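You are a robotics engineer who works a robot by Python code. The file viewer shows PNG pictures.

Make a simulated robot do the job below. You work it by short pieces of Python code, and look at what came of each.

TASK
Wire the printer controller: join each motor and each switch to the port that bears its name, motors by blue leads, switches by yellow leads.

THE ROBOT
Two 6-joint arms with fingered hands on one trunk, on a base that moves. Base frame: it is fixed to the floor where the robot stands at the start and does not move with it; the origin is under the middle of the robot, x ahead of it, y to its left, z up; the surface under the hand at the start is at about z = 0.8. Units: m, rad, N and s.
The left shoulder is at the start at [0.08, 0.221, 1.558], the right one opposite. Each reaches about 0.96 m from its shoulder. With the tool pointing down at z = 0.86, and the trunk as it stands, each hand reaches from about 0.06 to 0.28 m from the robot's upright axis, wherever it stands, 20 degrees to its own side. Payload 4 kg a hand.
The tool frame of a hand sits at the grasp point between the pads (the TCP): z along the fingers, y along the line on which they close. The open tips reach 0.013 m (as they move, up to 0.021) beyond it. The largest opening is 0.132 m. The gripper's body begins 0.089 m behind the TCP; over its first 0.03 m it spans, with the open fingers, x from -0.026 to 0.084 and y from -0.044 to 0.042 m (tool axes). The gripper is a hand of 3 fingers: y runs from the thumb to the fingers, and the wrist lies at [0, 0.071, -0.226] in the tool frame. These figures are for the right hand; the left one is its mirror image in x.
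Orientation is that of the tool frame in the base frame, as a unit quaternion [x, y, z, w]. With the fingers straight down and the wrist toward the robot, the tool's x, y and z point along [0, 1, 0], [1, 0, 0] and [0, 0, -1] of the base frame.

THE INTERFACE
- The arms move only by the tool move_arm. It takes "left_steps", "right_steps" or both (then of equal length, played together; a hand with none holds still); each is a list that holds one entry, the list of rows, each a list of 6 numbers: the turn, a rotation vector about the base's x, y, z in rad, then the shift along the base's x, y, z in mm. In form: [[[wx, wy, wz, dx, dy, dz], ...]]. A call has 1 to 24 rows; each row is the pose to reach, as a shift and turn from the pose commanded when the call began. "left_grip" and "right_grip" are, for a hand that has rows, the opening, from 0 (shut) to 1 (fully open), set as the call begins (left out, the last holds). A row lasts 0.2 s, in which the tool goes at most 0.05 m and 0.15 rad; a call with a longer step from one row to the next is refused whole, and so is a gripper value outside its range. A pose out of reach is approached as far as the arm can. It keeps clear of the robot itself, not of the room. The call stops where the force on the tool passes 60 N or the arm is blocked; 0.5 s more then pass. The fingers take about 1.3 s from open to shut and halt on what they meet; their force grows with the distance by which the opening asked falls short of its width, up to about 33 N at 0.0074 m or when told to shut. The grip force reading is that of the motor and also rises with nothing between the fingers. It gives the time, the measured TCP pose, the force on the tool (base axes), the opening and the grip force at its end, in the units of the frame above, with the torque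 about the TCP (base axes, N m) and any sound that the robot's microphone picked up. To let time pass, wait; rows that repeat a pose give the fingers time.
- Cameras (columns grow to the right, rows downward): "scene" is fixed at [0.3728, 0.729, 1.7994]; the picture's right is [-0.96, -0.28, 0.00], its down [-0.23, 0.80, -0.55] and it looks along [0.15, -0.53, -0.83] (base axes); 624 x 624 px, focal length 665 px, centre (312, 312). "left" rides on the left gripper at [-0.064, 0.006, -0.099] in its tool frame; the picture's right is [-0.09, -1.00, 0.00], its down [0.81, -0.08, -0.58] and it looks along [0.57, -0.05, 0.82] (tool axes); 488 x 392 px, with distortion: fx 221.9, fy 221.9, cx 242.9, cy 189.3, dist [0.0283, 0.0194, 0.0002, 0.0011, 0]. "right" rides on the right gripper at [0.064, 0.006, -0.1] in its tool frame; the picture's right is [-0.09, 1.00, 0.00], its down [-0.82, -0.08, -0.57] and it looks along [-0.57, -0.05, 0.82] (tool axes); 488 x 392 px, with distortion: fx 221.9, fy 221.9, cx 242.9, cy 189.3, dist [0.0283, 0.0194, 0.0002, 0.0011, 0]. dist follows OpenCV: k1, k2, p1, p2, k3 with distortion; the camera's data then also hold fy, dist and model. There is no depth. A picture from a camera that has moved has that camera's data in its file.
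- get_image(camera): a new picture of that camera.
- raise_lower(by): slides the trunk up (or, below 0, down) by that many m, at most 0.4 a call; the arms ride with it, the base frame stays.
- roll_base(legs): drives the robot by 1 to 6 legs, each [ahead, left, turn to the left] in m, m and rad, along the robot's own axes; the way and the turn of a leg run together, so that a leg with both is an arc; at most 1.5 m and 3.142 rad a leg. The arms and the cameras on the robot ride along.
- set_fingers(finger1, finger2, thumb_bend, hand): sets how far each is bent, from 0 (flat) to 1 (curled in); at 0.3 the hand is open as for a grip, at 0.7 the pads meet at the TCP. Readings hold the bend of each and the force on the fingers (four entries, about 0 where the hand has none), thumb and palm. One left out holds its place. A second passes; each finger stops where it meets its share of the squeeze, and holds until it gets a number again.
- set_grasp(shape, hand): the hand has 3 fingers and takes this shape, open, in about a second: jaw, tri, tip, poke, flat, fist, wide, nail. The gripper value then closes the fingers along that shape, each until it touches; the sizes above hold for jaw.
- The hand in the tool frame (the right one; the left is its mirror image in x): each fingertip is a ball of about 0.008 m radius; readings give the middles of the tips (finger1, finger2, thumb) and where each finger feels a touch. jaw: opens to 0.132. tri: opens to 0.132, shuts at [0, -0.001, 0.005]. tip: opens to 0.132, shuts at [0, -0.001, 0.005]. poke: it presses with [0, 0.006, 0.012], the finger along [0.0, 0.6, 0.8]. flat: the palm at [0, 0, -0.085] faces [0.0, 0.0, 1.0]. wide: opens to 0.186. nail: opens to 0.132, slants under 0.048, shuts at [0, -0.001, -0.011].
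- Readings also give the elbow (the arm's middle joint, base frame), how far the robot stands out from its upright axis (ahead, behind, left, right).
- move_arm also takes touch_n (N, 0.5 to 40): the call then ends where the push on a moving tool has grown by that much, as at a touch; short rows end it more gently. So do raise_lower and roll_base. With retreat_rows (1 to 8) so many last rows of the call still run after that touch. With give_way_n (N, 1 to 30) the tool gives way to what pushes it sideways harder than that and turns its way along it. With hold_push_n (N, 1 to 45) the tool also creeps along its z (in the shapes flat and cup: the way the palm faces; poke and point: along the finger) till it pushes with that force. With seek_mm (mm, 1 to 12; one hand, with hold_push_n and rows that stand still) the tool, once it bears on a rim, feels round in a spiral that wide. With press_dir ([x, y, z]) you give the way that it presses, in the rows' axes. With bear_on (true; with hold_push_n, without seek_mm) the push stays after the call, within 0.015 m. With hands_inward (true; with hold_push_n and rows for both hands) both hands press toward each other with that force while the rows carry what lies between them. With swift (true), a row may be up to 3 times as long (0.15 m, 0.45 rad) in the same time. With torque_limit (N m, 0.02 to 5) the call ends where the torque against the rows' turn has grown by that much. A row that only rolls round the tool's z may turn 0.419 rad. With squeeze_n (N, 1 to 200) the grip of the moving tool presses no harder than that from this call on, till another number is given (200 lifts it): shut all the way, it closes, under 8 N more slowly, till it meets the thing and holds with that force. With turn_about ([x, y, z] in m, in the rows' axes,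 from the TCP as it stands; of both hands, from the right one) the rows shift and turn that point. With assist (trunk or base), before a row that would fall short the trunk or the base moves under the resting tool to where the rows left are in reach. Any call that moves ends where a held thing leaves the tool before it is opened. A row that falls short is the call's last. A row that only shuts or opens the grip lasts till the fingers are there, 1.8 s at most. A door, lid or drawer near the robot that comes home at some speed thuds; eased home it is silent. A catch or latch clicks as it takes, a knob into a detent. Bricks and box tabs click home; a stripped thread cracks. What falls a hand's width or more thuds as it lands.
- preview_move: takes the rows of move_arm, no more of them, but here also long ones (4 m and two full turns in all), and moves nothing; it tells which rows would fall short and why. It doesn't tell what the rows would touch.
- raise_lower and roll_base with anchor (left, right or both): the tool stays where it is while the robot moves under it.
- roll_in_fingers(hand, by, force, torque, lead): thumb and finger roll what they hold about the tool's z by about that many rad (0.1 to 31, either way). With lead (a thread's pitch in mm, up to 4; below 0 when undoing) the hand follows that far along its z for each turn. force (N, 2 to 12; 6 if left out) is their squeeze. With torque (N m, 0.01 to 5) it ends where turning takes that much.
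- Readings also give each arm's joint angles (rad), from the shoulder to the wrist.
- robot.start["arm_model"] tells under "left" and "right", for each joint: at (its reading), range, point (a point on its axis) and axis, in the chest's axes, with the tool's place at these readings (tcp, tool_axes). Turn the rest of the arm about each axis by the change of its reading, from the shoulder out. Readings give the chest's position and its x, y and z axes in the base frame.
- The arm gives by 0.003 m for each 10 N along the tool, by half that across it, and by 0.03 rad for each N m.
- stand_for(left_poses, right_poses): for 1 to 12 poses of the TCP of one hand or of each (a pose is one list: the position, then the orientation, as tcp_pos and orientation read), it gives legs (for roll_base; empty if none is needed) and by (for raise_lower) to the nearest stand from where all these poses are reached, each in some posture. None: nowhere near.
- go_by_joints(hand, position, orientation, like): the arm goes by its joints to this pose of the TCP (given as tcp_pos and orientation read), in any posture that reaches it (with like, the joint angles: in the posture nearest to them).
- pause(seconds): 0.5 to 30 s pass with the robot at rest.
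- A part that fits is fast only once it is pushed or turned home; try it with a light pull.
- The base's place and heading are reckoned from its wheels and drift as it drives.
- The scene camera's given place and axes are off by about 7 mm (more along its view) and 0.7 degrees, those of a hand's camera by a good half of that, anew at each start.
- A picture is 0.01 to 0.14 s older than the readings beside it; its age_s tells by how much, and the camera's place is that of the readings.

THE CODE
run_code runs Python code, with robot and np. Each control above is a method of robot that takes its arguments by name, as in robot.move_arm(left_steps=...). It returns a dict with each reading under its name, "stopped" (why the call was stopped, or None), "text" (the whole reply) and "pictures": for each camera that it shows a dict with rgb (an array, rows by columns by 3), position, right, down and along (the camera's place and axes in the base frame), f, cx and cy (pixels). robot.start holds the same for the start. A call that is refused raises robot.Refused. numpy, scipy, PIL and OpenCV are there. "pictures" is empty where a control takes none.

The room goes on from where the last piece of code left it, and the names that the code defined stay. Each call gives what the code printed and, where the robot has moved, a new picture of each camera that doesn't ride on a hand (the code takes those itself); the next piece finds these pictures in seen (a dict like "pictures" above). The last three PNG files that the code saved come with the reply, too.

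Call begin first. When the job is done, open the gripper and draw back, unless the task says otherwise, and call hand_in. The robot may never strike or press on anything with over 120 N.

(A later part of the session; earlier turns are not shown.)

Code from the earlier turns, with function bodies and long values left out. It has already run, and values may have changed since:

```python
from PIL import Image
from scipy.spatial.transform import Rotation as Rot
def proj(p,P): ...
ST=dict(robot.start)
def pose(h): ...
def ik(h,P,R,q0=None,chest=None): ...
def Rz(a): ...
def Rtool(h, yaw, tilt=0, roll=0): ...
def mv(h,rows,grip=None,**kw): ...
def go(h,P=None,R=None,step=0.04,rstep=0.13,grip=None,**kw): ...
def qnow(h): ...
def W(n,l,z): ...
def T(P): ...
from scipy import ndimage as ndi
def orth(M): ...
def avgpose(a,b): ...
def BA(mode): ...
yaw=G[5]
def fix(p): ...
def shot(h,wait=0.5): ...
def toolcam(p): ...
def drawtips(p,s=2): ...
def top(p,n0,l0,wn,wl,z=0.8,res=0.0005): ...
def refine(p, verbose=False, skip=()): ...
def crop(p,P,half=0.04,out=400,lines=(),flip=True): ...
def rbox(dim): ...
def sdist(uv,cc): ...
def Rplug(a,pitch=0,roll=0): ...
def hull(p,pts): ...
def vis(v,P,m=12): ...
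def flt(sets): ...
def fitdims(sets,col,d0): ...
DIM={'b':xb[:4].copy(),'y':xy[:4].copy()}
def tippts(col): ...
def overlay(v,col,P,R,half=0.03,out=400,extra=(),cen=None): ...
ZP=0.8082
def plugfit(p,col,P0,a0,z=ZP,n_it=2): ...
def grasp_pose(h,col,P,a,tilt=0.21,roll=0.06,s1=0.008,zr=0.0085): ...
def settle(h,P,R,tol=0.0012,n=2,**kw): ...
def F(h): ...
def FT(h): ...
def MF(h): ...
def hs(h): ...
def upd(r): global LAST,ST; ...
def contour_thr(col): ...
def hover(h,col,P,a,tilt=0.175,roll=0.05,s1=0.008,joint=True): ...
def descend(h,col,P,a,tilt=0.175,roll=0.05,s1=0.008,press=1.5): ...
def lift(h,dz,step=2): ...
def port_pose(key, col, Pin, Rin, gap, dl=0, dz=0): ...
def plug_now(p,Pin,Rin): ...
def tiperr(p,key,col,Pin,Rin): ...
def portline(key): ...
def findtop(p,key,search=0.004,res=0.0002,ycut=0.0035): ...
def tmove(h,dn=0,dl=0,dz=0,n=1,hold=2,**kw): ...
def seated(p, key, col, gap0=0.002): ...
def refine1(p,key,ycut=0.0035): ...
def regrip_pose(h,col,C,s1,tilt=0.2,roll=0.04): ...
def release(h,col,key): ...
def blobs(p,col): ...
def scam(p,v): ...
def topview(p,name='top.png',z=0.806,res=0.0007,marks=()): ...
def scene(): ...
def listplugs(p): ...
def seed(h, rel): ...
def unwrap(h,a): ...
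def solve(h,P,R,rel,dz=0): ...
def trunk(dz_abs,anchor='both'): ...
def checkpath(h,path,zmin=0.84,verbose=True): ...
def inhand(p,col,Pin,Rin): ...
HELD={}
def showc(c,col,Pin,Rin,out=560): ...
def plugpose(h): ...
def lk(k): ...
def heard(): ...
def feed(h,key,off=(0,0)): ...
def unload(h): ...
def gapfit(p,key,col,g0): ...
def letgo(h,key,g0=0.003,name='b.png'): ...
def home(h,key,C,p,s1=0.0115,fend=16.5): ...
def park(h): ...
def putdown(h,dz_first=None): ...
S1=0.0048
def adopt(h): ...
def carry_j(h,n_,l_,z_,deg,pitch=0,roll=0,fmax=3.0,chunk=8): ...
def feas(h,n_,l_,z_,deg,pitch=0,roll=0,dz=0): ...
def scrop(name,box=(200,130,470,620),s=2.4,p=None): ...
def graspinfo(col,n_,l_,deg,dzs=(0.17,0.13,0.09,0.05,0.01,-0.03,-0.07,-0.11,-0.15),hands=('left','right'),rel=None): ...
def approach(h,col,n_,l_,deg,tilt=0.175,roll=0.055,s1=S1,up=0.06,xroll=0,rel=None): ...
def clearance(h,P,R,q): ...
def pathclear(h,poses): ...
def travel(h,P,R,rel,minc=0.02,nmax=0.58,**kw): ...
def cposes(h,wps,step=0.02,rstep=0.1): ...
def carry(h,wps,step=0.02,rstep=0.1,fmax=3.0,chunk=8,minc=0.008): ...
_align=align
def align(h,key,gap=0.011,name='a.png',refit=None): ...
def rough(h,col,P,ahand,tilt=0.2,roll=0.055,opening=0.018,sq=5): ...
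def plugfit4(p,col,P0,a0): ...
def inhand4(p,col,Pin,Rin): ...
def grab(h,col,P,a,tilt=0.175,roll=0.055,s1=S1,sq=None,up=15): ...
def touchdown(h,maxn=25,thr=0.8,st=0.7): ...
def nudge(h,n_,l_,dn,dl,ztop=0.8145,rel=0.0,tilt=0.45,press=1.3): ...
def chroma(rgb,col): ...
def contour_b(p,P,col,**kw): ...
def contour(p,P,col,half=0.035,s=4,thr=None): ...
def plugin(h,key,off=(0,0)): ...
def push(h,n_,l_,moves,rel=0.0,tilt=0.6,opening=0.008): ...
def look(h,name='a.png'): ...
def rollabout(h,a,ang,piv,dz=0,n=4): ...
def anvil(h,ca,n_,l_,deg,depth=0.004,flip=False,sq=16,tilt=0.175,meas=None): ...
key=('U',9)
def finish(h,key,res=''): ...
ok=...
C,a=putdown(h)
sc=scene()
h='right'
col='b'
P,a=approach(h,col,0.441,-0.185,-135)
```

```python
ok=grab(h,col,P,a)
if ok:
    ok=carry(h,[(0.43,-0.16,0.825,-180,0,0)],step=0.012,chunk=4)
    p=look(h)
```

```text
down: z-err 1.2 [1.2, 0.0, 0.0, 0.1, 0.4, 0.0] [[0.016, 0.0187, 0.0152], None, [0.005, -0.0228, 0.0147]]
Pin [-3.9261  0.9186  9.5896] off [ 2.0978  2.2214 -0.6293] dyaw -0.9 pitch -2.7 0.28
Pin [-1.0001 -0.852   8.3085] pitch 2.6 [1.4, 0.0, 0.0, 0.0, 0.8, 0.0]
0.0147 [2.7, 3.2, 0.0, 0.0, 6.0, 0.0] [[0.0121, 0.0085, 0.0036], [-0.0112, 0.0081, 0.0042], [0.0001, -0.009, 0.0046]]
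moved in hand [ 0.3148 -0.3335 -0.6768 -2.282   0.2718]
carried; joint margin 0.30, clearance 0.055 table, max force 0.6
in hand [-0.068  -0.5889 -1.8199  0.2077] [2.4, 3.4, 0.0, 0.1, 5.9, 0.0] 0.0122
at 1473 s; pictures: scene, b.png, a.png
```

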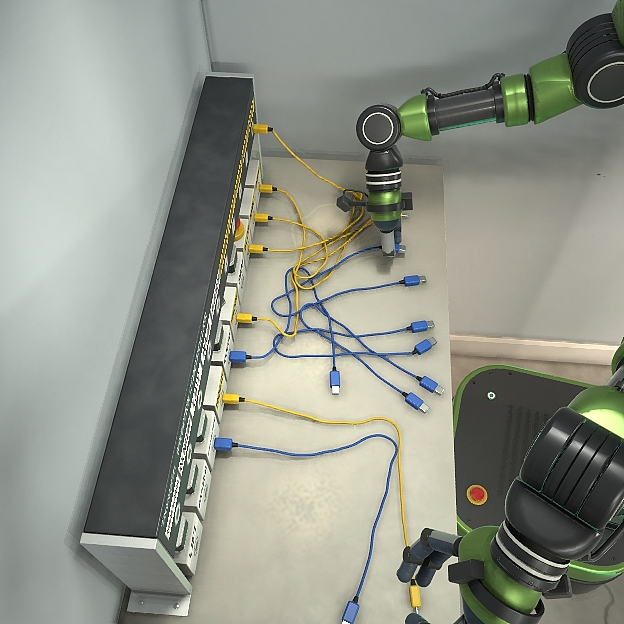

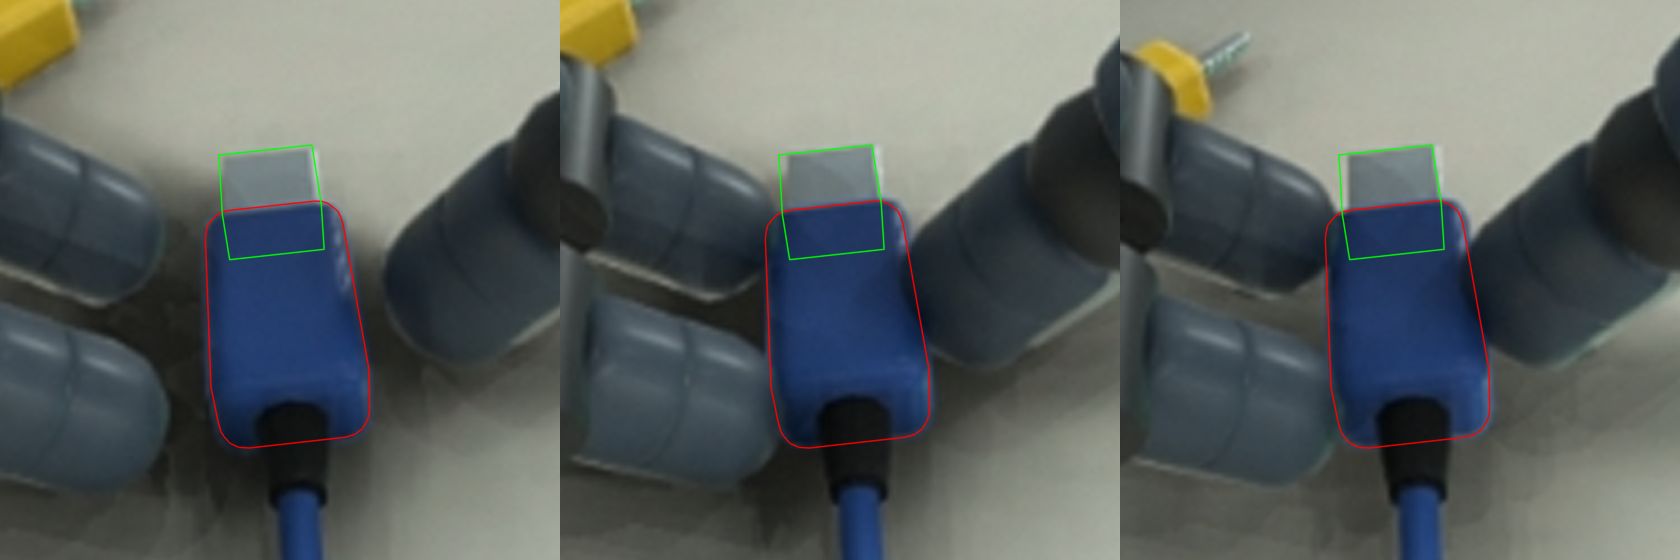

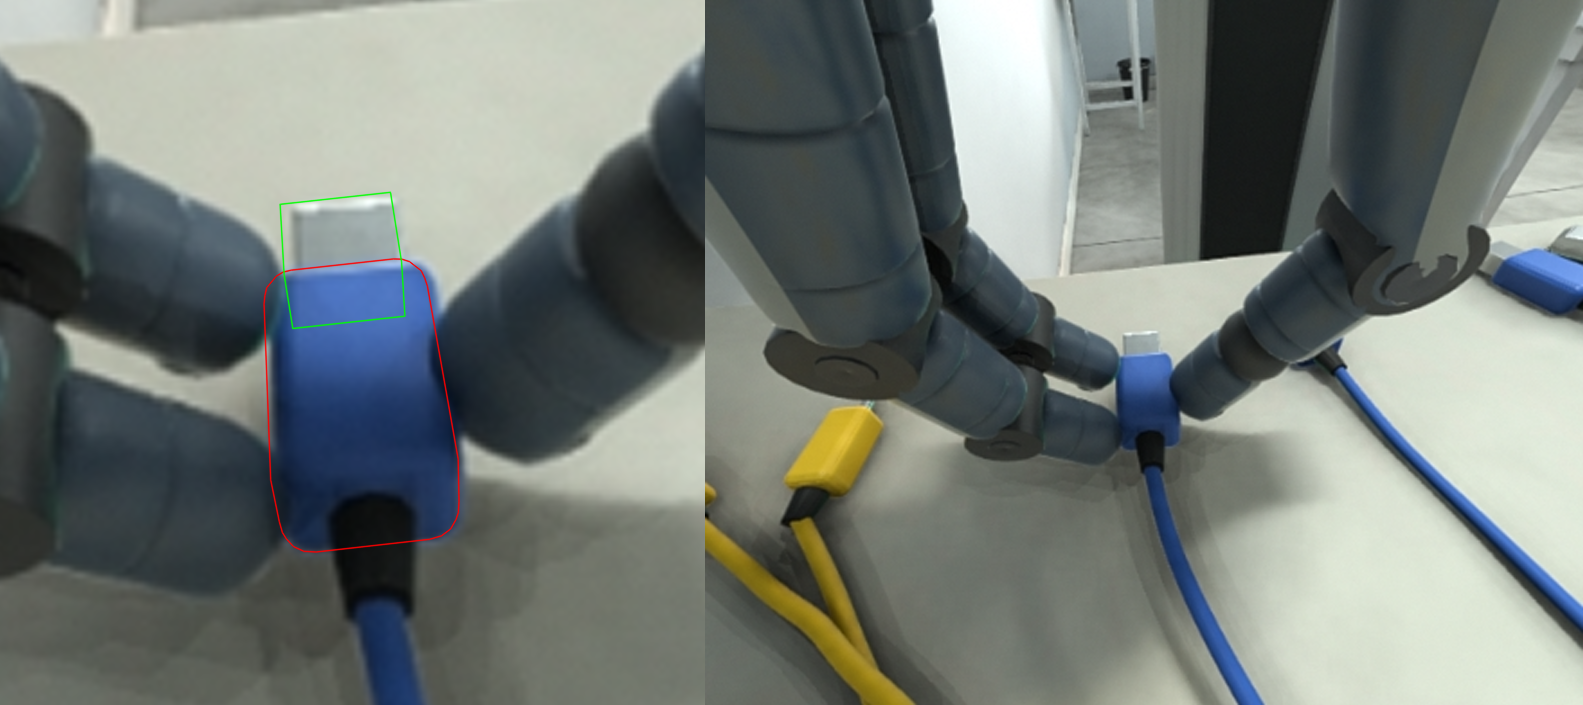

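```python
ok=carry(h,[(0.422,-0.143,0.82,-190,0,0)],step=0.012,chunk=4)
C,a=putdown(h); print(T(C),np.degrees(a-yaw))
p=shot(h); P,a,e=plugfit(p,col,np.array([C[0],C[1],ZP]),a); print(T(P),np.degrees(a-yaw),e)
tmove(h,-25,0,30,n=3,hold=0); lift(h,30,10)
travel(h,W(0.36,-0.30,1.12),Rtool('right',yaw+0.0,0.7),0.0)
d=np.degrees(a-yaw)%360
graspinfo('b',round(T(P)[0],3),round(T(P)[1],3),round(d),hands=('left',),rel=d)
trunk(0.16); h='left'
P,a=approach(h,col,T(P)[0],T(P)[1],d,rel=d)
```

```text
carried; joint margin 0.61, clearance 0.053 table, max force 0.8
[ 0.424  -0.1425  0.8086] -190.21679770825722
[ 0.418  -0.1421  0.8082] -171.4992487596865 0.11931867259426099
b 0.418 -0.142 189 l: [0.17] 0.48/0.73 q7 2.0; [0.13] 0.73/0.73 q7 2.2; [0.09] 0.73/0.65 q7 2.3; [0.05] 0.65/0.58 q7 2.4; [0.01] 0.58/0.52 q7 2.4; [-0.03] 0.52/0.46 q7 2.5; [-0.07] 0.46/0.40 q7 2.5; [-0.11] 0.40/0.35 q7 2.6; [-0.15] 0.35/0.26 q7 2.7;
plug [ 0.4177 -0.1425  0.8082] 188.5 0.32
plug [ 0.4177 -0.1421  0.8082] 189.3093403471229 0.255659133649516
at 1503 s; pictures: scene, a.png
```

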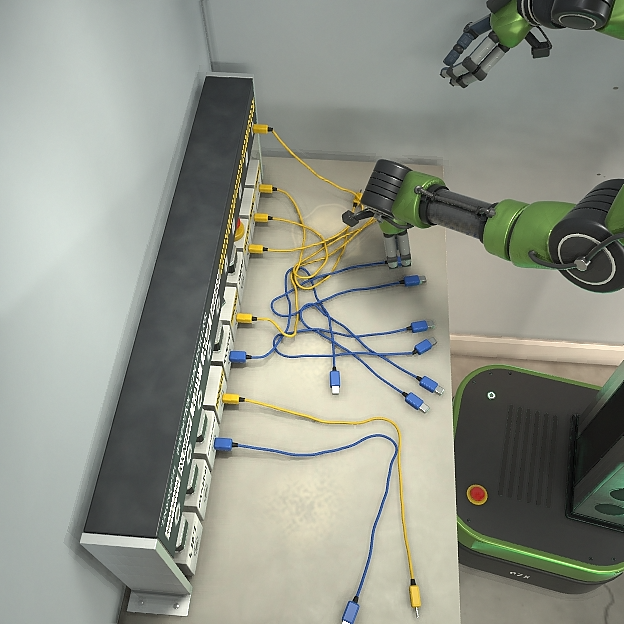

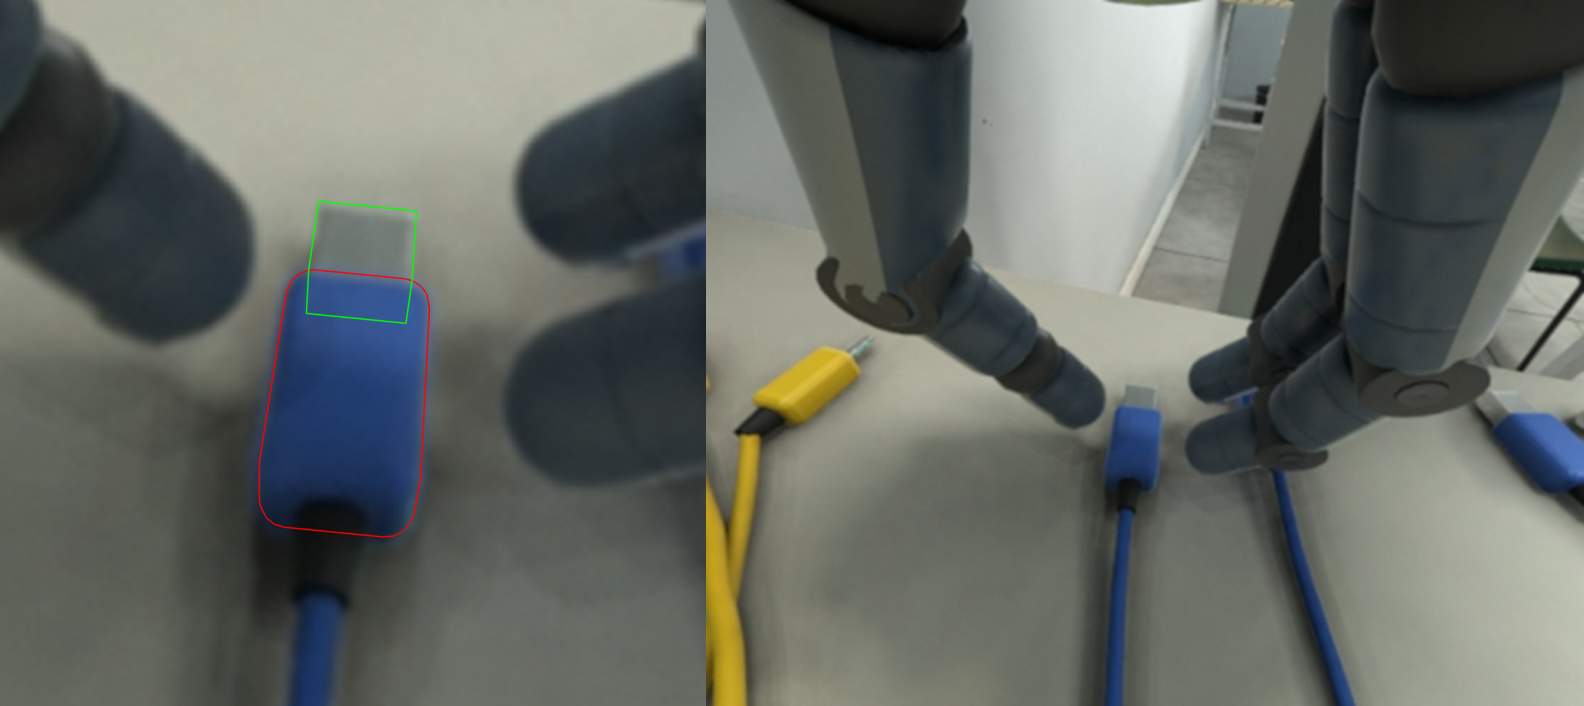

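```python
def anvil(h,ca,n_,l_,deg,depth=0.003,flip=False,sq=16,tilt=0.175,meas=None,away=(0,0,25)):
    H=HELD[h]; col=H['col']
    if meas is None:
        p=shot(h); Pb,ab,e=plugfit(p,ca,W(n_,l_,ZP),yaw+np.radians(deg)); print('anvil',T(Pb),round(np.degrees(ab-yaw),1),round(e,2))
        im0=overlay(p,ca,Pb,Rplug(ab),out=500,half=0.033)
        if e>0.6 or np.linalg.norm(Pb-W(n_,l_,ZP))>0.008: Image.fromarray(im0).save('c.png'); print('ANVIL NOT FOUND'); return False
    else: Pb,ab=meas; im0=np.zeros((500,10,3),np.uint8)
    if flip: ab+=np.pi
    _,Rg=grasp_pose(h,col,Pb,ab,tilt,0.04,S1)
    ya=np.arctan2(*(Rg@H['Rin'])[[1,0],0]); Rg=Rz((ab-ya+np.pi)%(2*np.pi)-np.pi)@Rg
    Pg=Pb+[0,0,0.0127]-Rg@H['Pin']
    q,err=ik(h,Pg+[0,0,0.008],Rg,qnow(h)); c=clearance(h,Pg,Rg,q); assert err<2e-3 and c[0]>0.003,(err,c)
    z=max(pose(h)[0][2],Pg[2]+0.008); go(h,np.r_[pose(h)[0][:2],z],step=0.005)
    go(h,np.r_[Pg[:2],z],Rg,step=0.012,rstep=0.08); go(h,Pg+[0,0,0.008],Rg,step=0.008)
    mv(h,[[0]*6]*3,grip=0,squeeze_n=3.5); go(h,Pg+[0,0,0.001],Rg,step=0.003); log=[]
    for i in range(14):
        mv(h,[[0,0,0,0,0,-0.7]]*3); f=MF(h); dz=pose(h)[0][2]-Pg[2]; tz=[t[2] for t in LAST.get(h+'_touch') if t is not None]
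        log.append('%.1f:%.1f'%(dz*1000,f[2])); zt=pose(h)[0][2]
        if f[2]>6.5 or dz<-depth or (f[2]>3 and tz and max(tz)>0.007): break
    print(' '.join(log),ST[h+'_finger forces'],LAST.get(h+'_touch'))
    mv(h,[[0,0,0,0,0,0.6]]*3); mv(h,[[0]*6]*5,grip=0,squeeze_n=11); pb=shot(h); Pt,Rt=pb['tcp']
    C=Pt+Rt@H['Pin']; C[2]=ZP+0.0127; a2=ab
    if col!=ca: C,a2,e=plugfit(pb,col,C,ab,z=ZP+0.0127)
    Pin=Rt.T@(C-Pt); Rin=Rt.T@Rplug(a2); print('Pin',Pin*1000,'was',H['Pin']*1000,'fz',MF(h)[2])
    lift(h,12,4); mv(h,[[0]*6]*4,grip=0,squeeze_n=sq); tmove(h,*away,n=4); pc=shot(h,0.5); print(ST[h+'_width'],ST[h+'_finger forces'],LAST.get(h+'_touch'))
    print('fit4',inhand4(pc,col,Pin,Rin)[1]); (Pin,Rin),x=inhand(pc,col,Pin,Rin); print('fit',x)
    HELD[h]=dict(col=col,Pin=Pin,Rin=Rin,ref=pc,sq=sq)
    if 'rel' in H: HELD[h]['rel']=H['rel']
    Image.fromarray(np.hstack([im0]+[overlay(toolcam(x),col,Pin,Rin,out=500,half=0.033) for x in(pb,pc)])).save('c.png')
    return True
ok=grab(h,col,P,a,up=20)
if ok:
    adopt(h); tmove(h,0,-15,5,n=3)
    ok=anvil(h,'b',0.392,-0.098,186,away=(10,-30,5))
```

```text
down: z-err 0.6 [0.0, 0.1, 0.0, 0.0, 3.6, 0.0] [None, None, [-0.0049, -0.0221, 0.015]]
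Pin [ 3.4444 -0.6343  9.3693] off [ 1.6022 -0.5113 -0.5762] dyaw -0.7 pitch 1.3 0.13
Pin [ 2.2234 -1.1654  9.1417] pitch 0.7 [0.1, 0.0, 0.0, 0.0, 2.9, 0.0]
0.0129 [2.7, 2.8, 0.1, 0.1, 5.5, 0.0] [[-0.011, 0.0079, 0.0049], [0.0112, 0.0077, 0.0069], [-0.0002, -0.0093, 0.0047]]
moved in hand [-0.0739 -0.7919  1.7732 -1.0725  0.2315]
anvil [ 0.3859 -0.0992  0.8082] 190.7 3.72
ANVIL NOT FOUND
at 1519 s; pictures: scene, b.png, c.png
```

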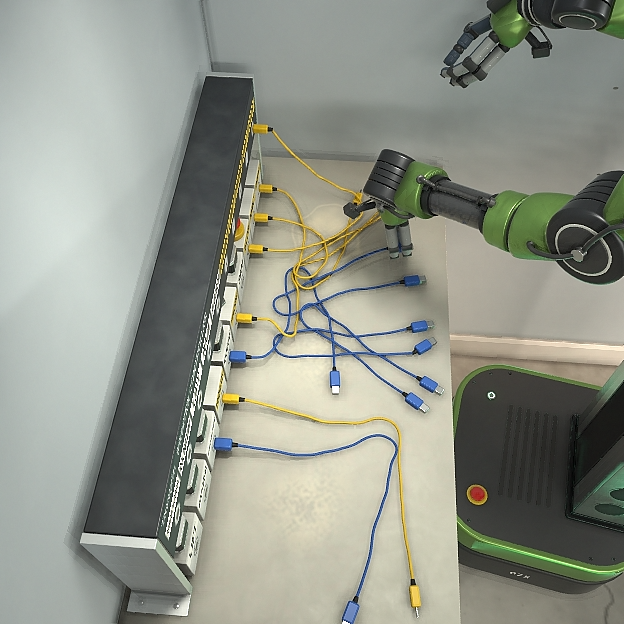

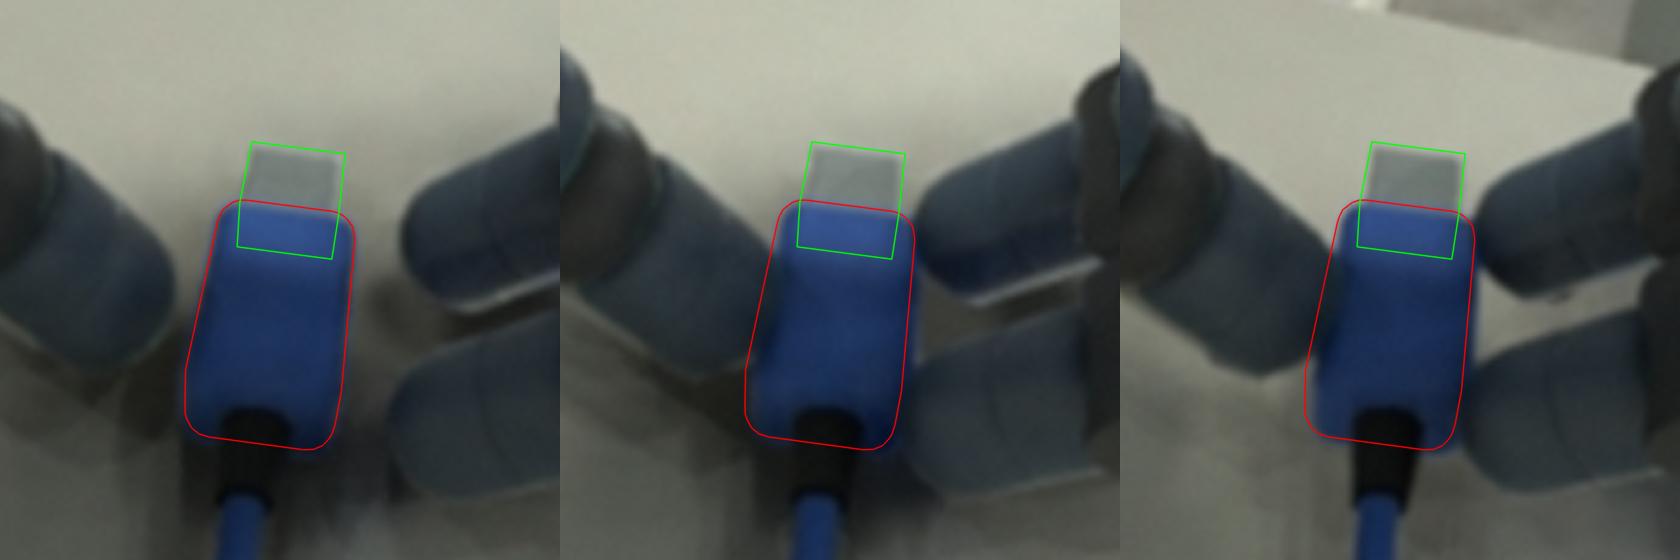

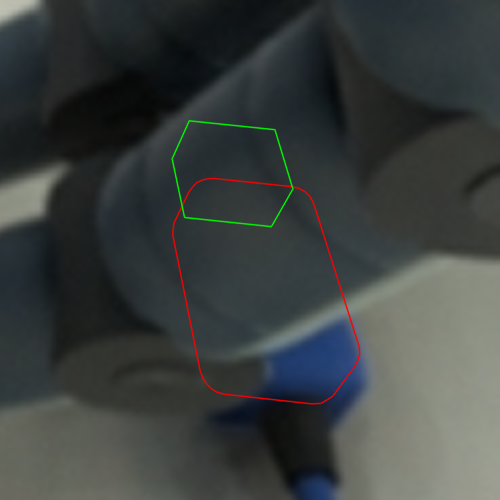

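```python
tmove(h,-32,15,5,n=5)
ok=anvil(h,'b',0.392,-0.098,186,away=(10,-30,5))
```

```text
anvil [ 0.3917 -0.0998  0.8082] 193.0 0.22
1.4:-0.1 0.8:-0.1 0.3:0.9 -0.8:3.0 -1.1:3.7 -1.3:3.7 -2.0:4.2 -3.8:4.2 [2.2, 2.3, 0.1, 0.0, 4.5, 0.0] [[-0.0114, 0.0082, 0.006], [0.013, 0.0076, 0.0054], [0.0003, -0.0092, 0.0045]]
Pin [ 2.7796 -0.2394  5.591 ] was [ 2.1377 -0.3791  9.1702] fz 1.62
0.0135 [7.2, 8.0, 0.0, 0.0, 15.3, 0.1] [[-0.0116, 0.0077, 0.0052], [0.0118, 0.008, 0.0046], [0.0, -0.0086, 0.0047]]
fit4 [-0.3532  0.0261 -2.2887  1.699   0.3697]
fit [-0.5232  0.0341 -2.1481  0.4234]
at 1537 s; pictures: scene, c.png
```

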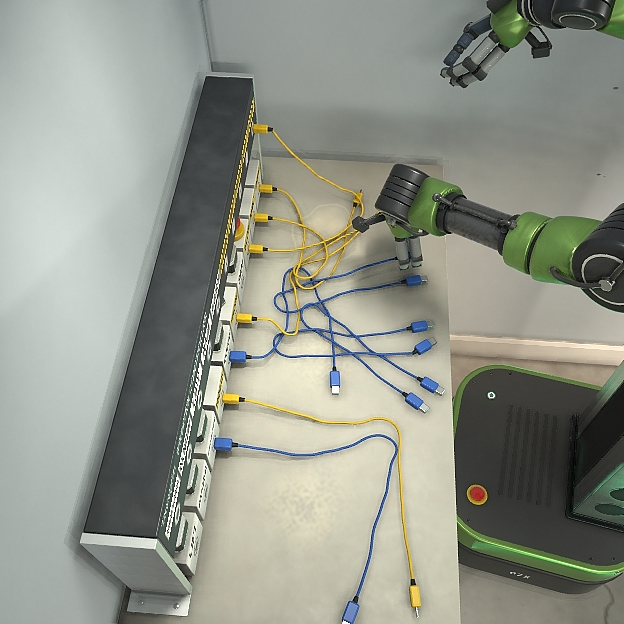

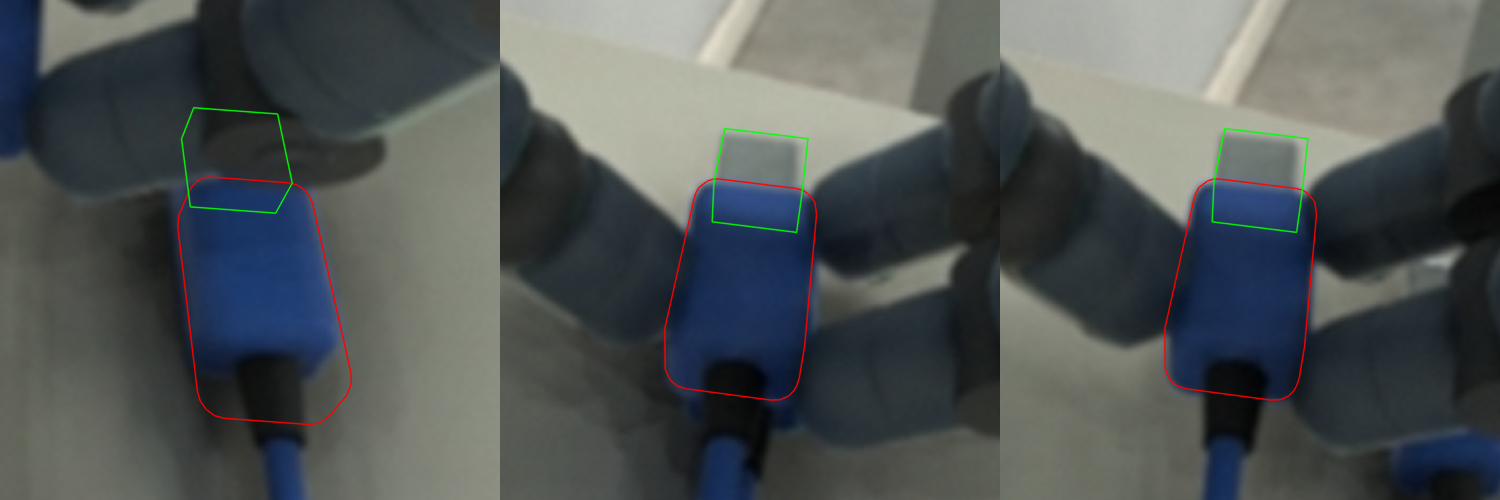

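```python
H=HELD[h]; print(H['Pin']*1000, Rot.from_matrix(H['Rin']).as_euler('ZYX',degrees=True))
```

```text
[ 2.2645 -0.2678  5.4975] [   1.5586  -10.2241 -178.0759]
at 1537 s; pictures: none, as the robot has not moved
```

```python
tp=tippts('b'); print(tp.min(0),tp.max(0))
def shieldfit(p,Pin,Rin,span=(0.0015,0.0015,0.05)):
    c=toolcam(p); lo,hi=tp.min(0),tp.max(0); img=ndi.gaussian_filter(p['rgb'].astype(np.float32),(0.5,0.5,0))
    segs=[]
    xs=np.linspace(lo[0]+0.002,hi[0]-0.0012,8); ys=np.linspace(lo[1]+0.0015,hi[1]-0.0015,8)
    for s in(1,-1): segs.append((np.c_[xs,np.full(8,s*hi[1]),np.full(8,hi[2])],np.array([0,s,0.]),1))
    segs.append((np.c_[np.full(8,hi[0]),ys,np.full(8,hi[2])],np.array([1.,0,0]),1))
    L,Wd,Hh,r=DIM['b']
    segs.append((np.c_[np.full(8,L/2-r+r*0.63),ys*0.8,np.full(8,Hh/2-r+r*0.78)],np.array([1.,0,0]),1))
    xs=np.linspace(-0.0105,-0.005,6)
    def val(uv): return np.stack([ndi.map_coordinates(img[...,k],[uv[:,1],uv[:,0]],order=1) for k in range(3)],1)
    def score(x):
        C=Pin+Rin@[x[0],x[1],0]; R=Rin@Rz(x[2]); tot=0
        for pts,nr,w in segs:
            a_=val(proj(c,(pts+nr*0.0005)@R.T+C)); b_=val(proj(c,(pts-nr*0.0005)@R.T+C))
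            tot+=w*np.sqrt(np.linalg.norm((a_-b_).mean(0))+1)
        return tot
    best=max(((score((x,y,0)),x,y) for x in np.linspace(-span[0],span[0],13) for y in np.linspace(-span[1],span[1],21)))
    return best
def blueadopt(h,p=None,name=None):
    # tip position from the metal edges; heading from tip and body together
    H=HELD[h]; p=p or H['ref']; Pin,Rin=H['Pin'],H['Rin']
    (Pb_,Rb_),x=inhand(p,'b',Pin,Rin); s,dx,dy=shieldfit(p,Pb_,Rb_)
    tipc=Pb_+Rb_@[0.019+dx,dy,0]; v=Rb_.T@(tipc-Pb_); ang=np.arctan2(v[1],v[0]); Rn=Rb_@Rz(ang); Pn=tipc-Rn@[0.019,0,0]
    print('body fit',x.round(2),'tip shift',round(dx*1000,2),round(dy*1000,2),'yaw',round(np.degrees(ang),1),'score',round(s,1))
    if name: Image.fromarray(np.hstack([overlay(toolcam(p),'b',A,B,out=600,half=0.028) for A,B in((Pin,Rin),(Pn,Rn))])).save(name)
    return Pn,Rn
Pn,Rn=blueadopt(h,name='a.png')
```

```text
[ 0.0139 -0.006  -0.004 ] [0.0249 0.006  0.004 ]
body fit [-0.   -0.   -0.    0.42] tip shift -1.0 0.6 yaw 1.9 score 25.3
at 1537 s; pictures: a.png
```

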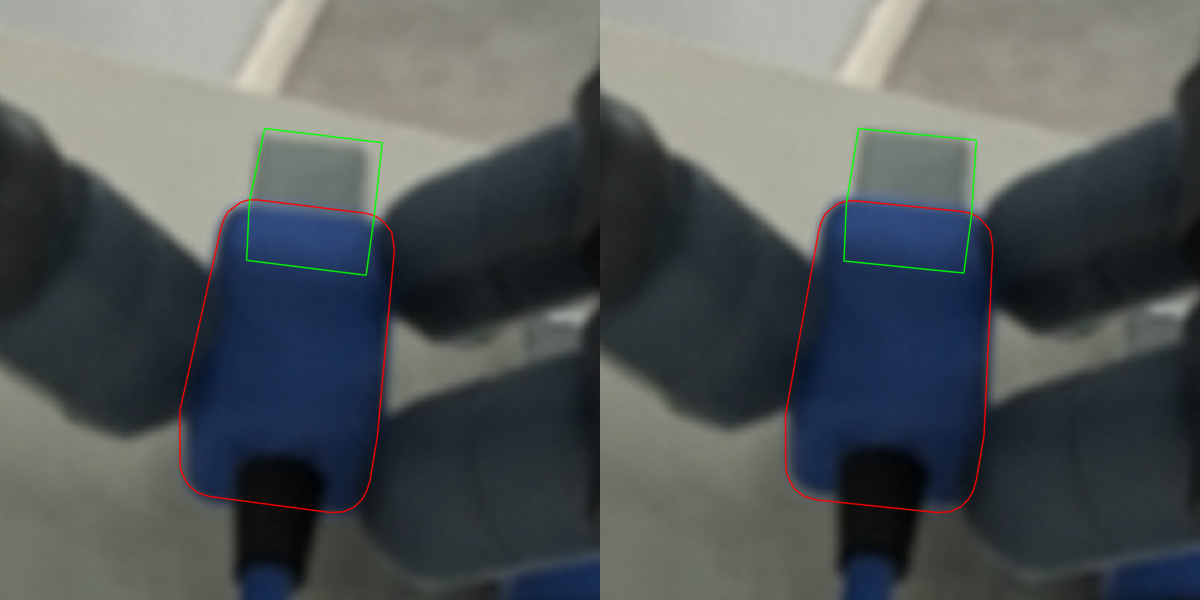

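```python
H['Pin'],H['Rin']=Pn,Rn
wps=[(0.41,-0.10,0.86,165,0,-5),(0.435,-0.05,0.875,120,0,-18),(0.475,-0.015,0.88,78,0,-24),(0.525,-0.005,0.875,35,0,-14),(0.575,-0.02,0.86,3,0,0)]
print([feas(h,*w) for w in wps])
ok=carry(h,wps,step=0.015)
p=look(h); sc=scene(); topview(sc)
```

```text
[np.float64(0.72), np.float64(0.37), np.float64(0.29), np.float64(0.28), np.float64(0.42)]
carried; joint margin 0.25, clearance 0.073 table, max force 1.2
in hand [ 0.2312 -0.6609 -3.0801  0.2941] [7.0, 8.0, 0.0, 0.0, 14.9, 0.0] 0.0135
at 1547 s; pictures: scene, a.png, top.png
```

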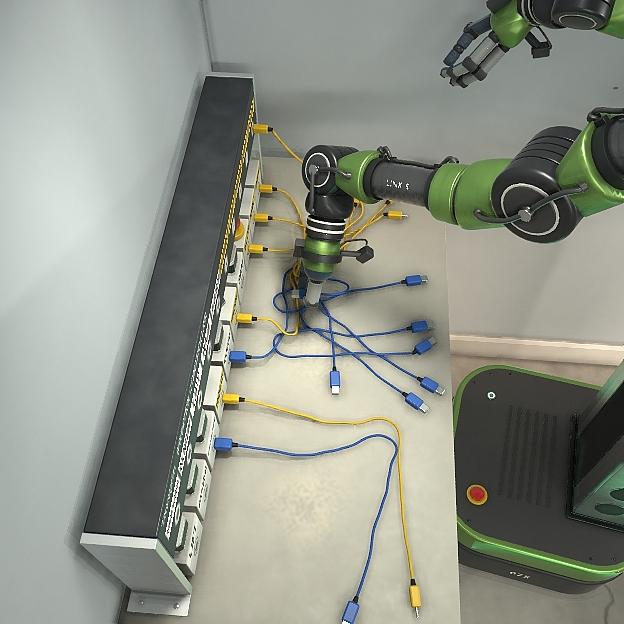

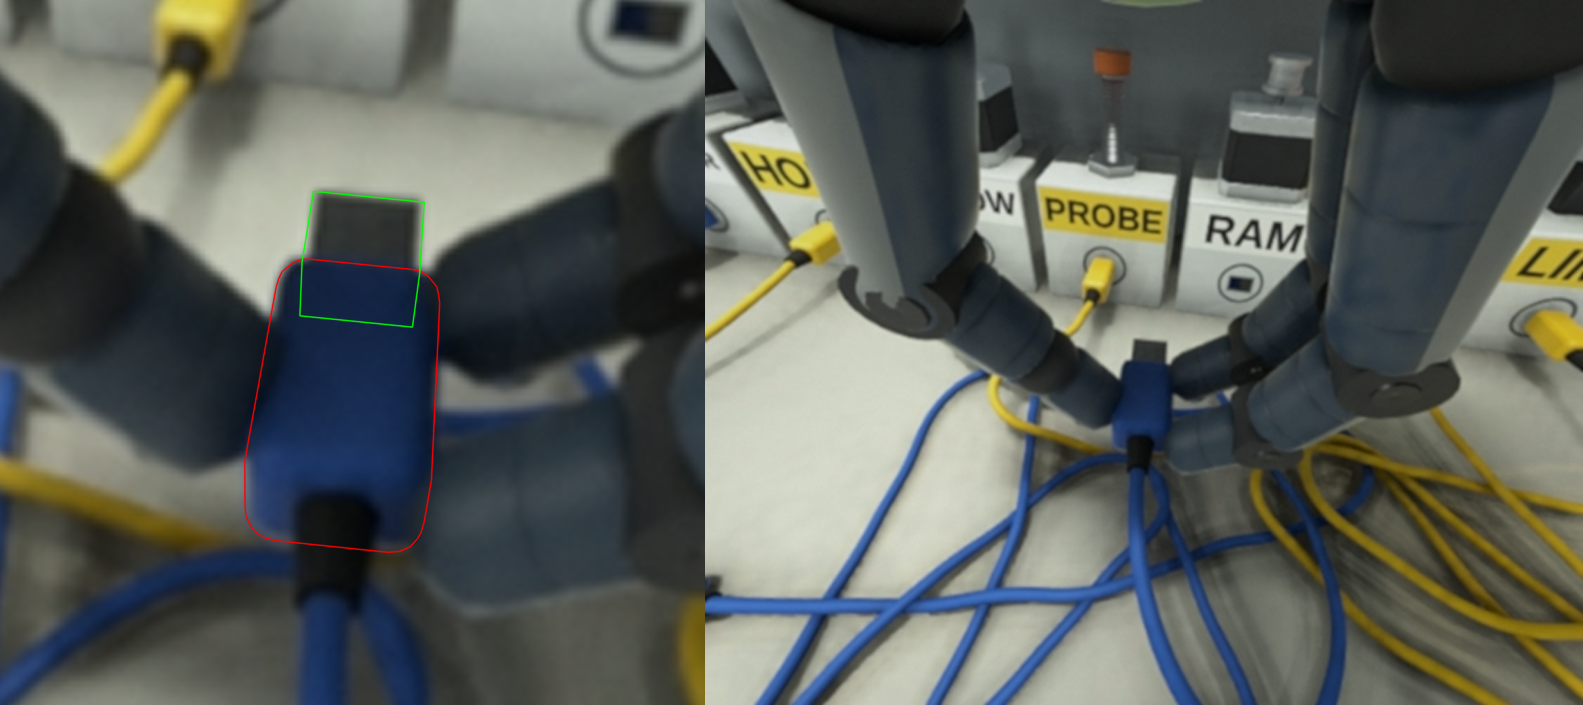

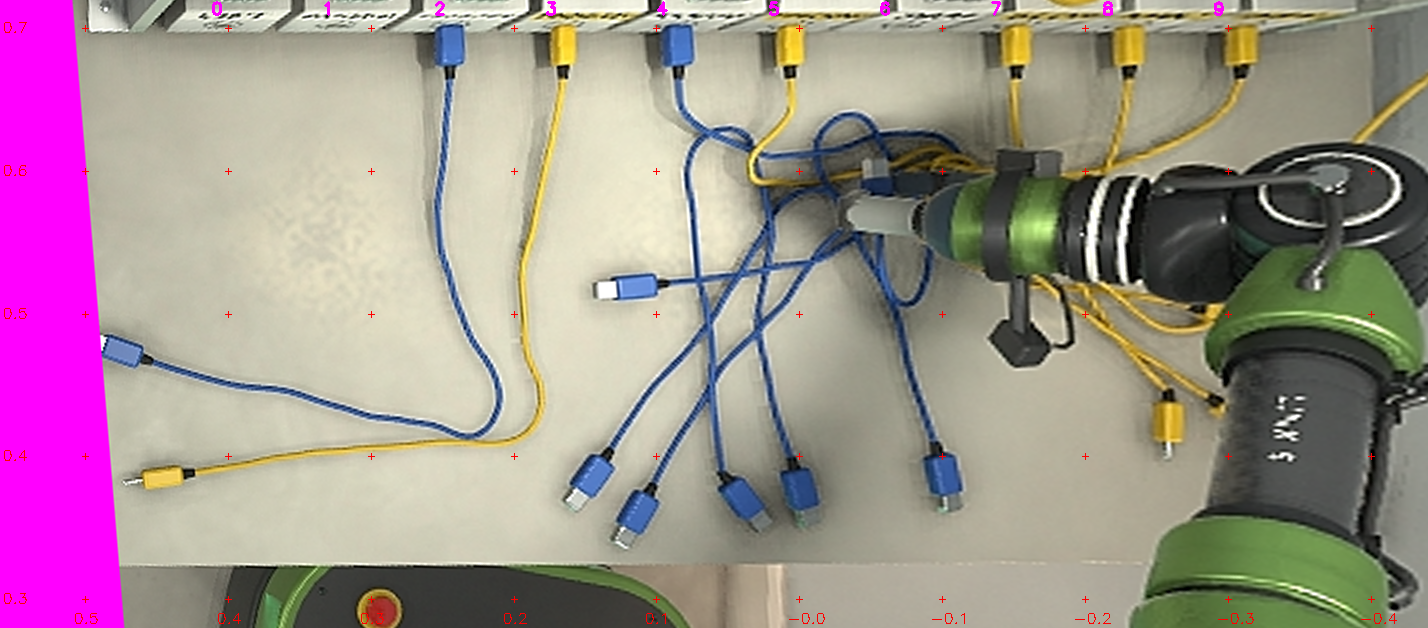

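```python
cur=ST['chest position'][2]-1.41
print([(d,feas(h,0.684,-0.059,0.827,0,dz=d-cur),feas(h,0.575,-0.02,0.86,3,dz=d-cur)) for d in (0.08,0.05,0.02,0.0,-0.03)])
trunk(0.08)
ok=carry(h,[(0.61,-0.035,0.848,0,0,0)],step=0.012)
trunk(0.01)
ok=carry(h,[(0.64,-0.057,0.84,0,0,0)],step=0.012)
key=('D',6); p=_align(h,key)
print('shield',shieldfit(p,H['Pin'],H['Rin']))
```

```text
[(0.08, None, np.float64(0.23)), (0.05, None, np.float64(0.16)), (0.02, np.float64(0.1), np.float64(0.08)), (0.0, np.float64(0.3), np.float64(0.04)), (-0.03, np.float64(0.3), None)]
carried; joint margin 0.34, clearance 0.069 panel, max force 0.5
Traceback (most recent call last):
  File "code150", line 6, in <module>
    ok=carry(h,[(0.64,-0.057,0.84,0,0,0)],step=0.012)
  File "code58", line 44, in carry
    H=HELD[h]; poses=cposes(h,wps,step,rstep); w,mm=pathclear(h,poses); assert w[0]>minc,('clearance',w)
                                                    ~~~~~~~~~^^^^^^^^^
  File "code58", line 16, in pathclear
    q2,err=ik(h,x[0],x[1],q); assert err<6e-3 and np.abs(q2-q).max()<0.7,('path ik',T(x[0]),q2,err); q=q2
                                     ^^^^^^^^^^^^^^^^^^^^^^^^^^^^^^^^^^^
AssertionError: ('path ik', array([ 0.6378, -0.0571,  0.845 ]), array([-0.3987,  0.8128,  0.    ,  0.2116, -0.6426, -1.3451, -0.6683]), np.float64(0.016860406300435254))
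at 1551 s; pictures: scene
```

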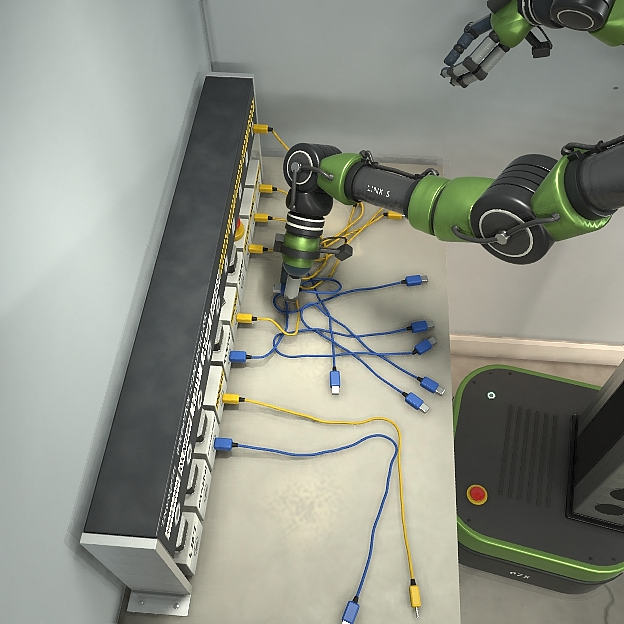

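```python
print(ST['chest position'][2]-1.41, qnow(h), T(pose(h)[0])); print(LAST.get('text','')[:1500])
```

```text
0.10110000000000019 [-0.4    0.508  0.     0.805 -0.628 -1.592 -0.845] [ 0.6075 -0.036   0.8518]
time_s: 1550.7
left_tcp_pos: [0.6033, 0.0797, 0.8518]
left_orientation: [0.992, 0.093, 0.088, 0.009]
left_wrist_force: [-0.1, -0.4, -0.2]
left_torque: [0.0, -0.04, 0.02]
left_width: 0.0138
left_grip_force: 15.4
left_shape: jaw
left_bend: [0.67, 0.67, 0.66]
left_finger forces: [6.6, 8.6, 0.1, 0.0, 15.3, 0.0]
left_fingertips: [[-0.0124, 0.0126, 0.005], [0.0118, 0.0133, 0.004], [0.0007, -0.0148, 0.0042]]
left_touch: [[-0.0123, 0.0084, 0.0052], [0.0107, 0.008, 0.0041], [-0.0007, -0.0088, 0.0047]]
left_joint angles: [-0.4, 0.508, 0.0, 0.805, -0.628, -1.592, -0.845]
left_elbow: [0.2803, 0.136, 1.2023]
right_tcp_pos: [0.4129, -0.2281, 1.1206]
right_orientation: [-0.089, 0.935, 0.033, 0.341]
right_wrist_force: [-1.1, 0.0, 0.1]
right_torque: [-0.01, -0.01, -0.01]
right_width: 0.0239
right_grip_force: 0.1
right_shape: jaw
right_bend: [0.63, 0.63, 0.63]
right_finger forces: [0.0, 0.0, 0.1, 0.0, 0.1, 0.0]
right_fingertips: [[0.0121, 0.0203, 0.0054], [-0.0115, 0.0199, 0.0058], [0.0003, -0.0211, 0.0045]]
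right_joint angles: [-0.202, -0.487, 0.0, 2.559, -0.717, -1.424, -1.431]
right_elbow: [-0.0617, -0.2501, 1.1613]
right hand out of reach, approached as far as the arm can: row 1
trunk travel left (down, up): [-0.762, 0.078]
robot x, y, heading: [0.0019, 0.0041, -0.001]
stands out: [0.63, 0.29, 0.314, 0.31]
chest position: [0.0028, 0.0003, 1.5111]
chest axes: [[1.0, 0.0, -0.0018], [0.0, 1.0, 0.0005], [0.0018, -0.0005, 1.0]]
at 1551 s; pictures: none, as the robot has not moved
```

```python
trunk(0.005,anchor='left'); print(ST['chest position'][2]-1.41,T(pose('right')[0]))
ok=carry(h,[(0.64,-0.057,0.84,0,0,0)],step=0.012)
key=('D',6); p=_align(h,key)
print('shield',shieldfit(p,H['Pin'],H['Rin']))
```

```text
0.005800000000000027 [ 0.3611 -0.3032  1.0226]
carried; joint margin 0.18, clearance 0.039 panel, max force 0.5
OFF left 0.0042 0.005 time_s: 1554.9
left_tcp_pos: [0.6509, 0.0686, 0.8336]
left_orientation: [0.991, 0.092, 0.092, 0.012]
left_wrist_force: [-1.5, 0.1, -0.5]
left_torque: [-0.03, 0.03, -0.03]
left_width: 0.0141
left_grip_force: 16.2
left_shape: jaw
left_bend: [0.67, 0.67, 0.66]
left_finger forces: [7.6, 8.0, 0.0, 0.0, 1
in-hand fit [-0.54  1.   -0.21  0.91] at pick [ 0.99  0.   -1.9   0.42]
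tip [-10.1292  -2.7987   0.7174] [-0.1016  0.3744 -0.1791] 0.81917316 [-0.0006  0.0005 -0.0006]
shield (np.float32(22.415983), np.float64(0.0005), np.float64(0.0004500000000000001))
at 1557 s; pictures: scene, a.png
```

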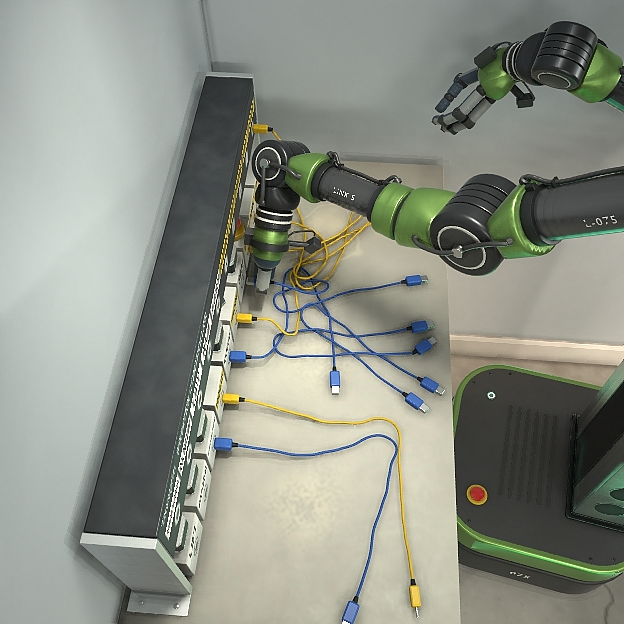

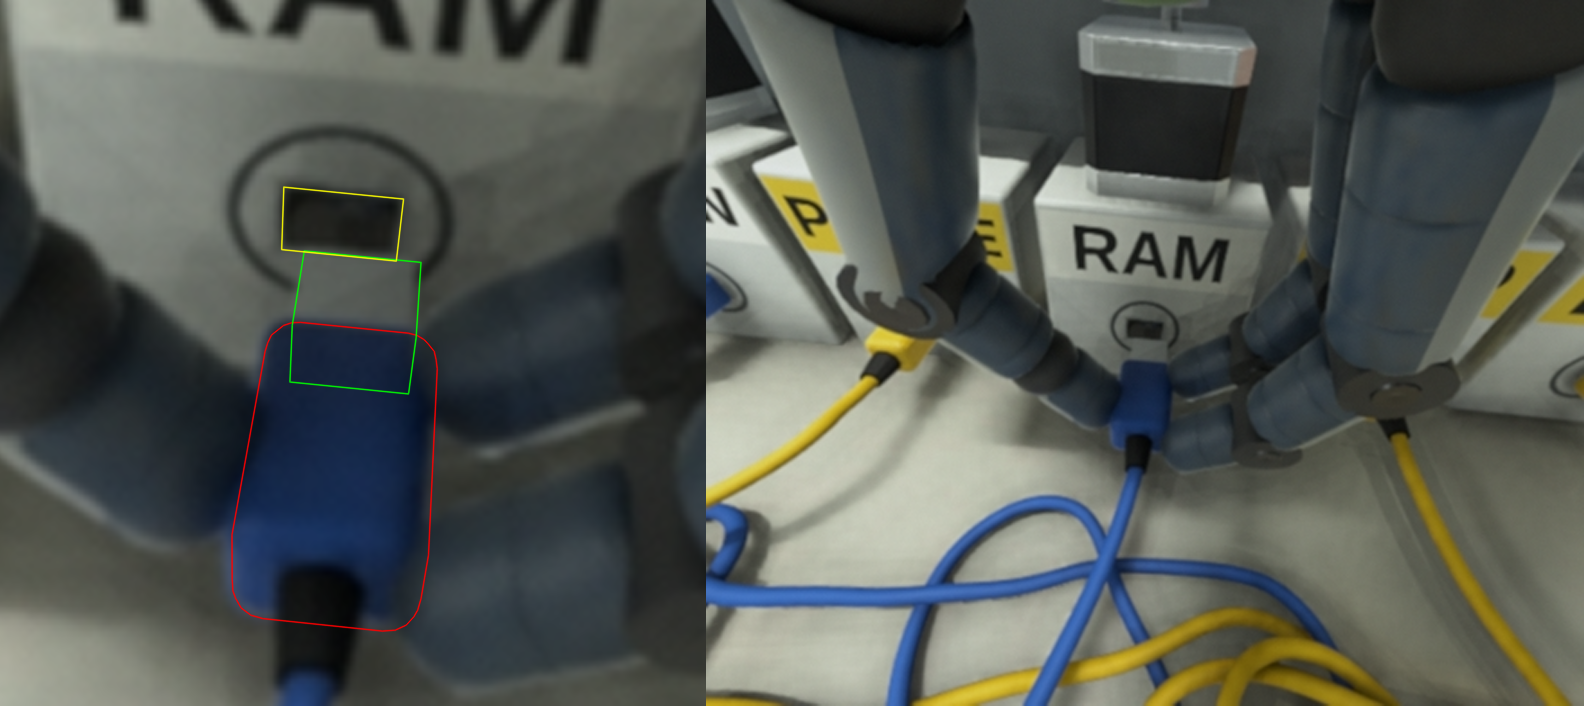

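```python
H['Pin']=H['Pin']+H['Rin']@[0.0003,0.0006,0]
r=plugin(h,key); print(r)
```

```text
tip [-8.   0.4 -1.3] [-0.  -0.1 -0.1] 0.8404809
tip [-6.8  0.9 -0.4] 0.72027546
deep -1:0.2 0:1.3 1:3.0 2:3.3 3:3.6 4:3.4 5:4.0 6:5.7 7:6.8 8:7.0 9:9.2(-0.5,2.7) 10:10.8(-0.0,2.4) 11:11.8(0.5,2.2) 12:13.0(1.1,3.5) 13:12.6(1.1,3.3) tcp n 0.6794 [8.1, 9.2, 0.0, 0.1, 17.0, 0.0]
in hand now [-1.4  0.4  2.1  0.4]
gap,lat [2.8 0.3] 0.19 0.7514227
regrip corr [-0.1 -1.2  0.9]
[6.5, 6.0, 0.1, 0.0, 12.6, 0.1] [-0.4 -0.2  0.1]
>>> heard: snap
snap 2.4 5.4 7.2 8.7 9.1 9.5* 11.9 13.4 15.1(-1.3,1.8) 17.5(0.2,2.8) tcp n 0.6749 [14.0, 9.0, 0.0, 0.0, 19.8, 0.0]
gap,lat [-0.6  0.4] 0.23 0.6734637
True
at 1595 s; pictures: scene, b.png
```

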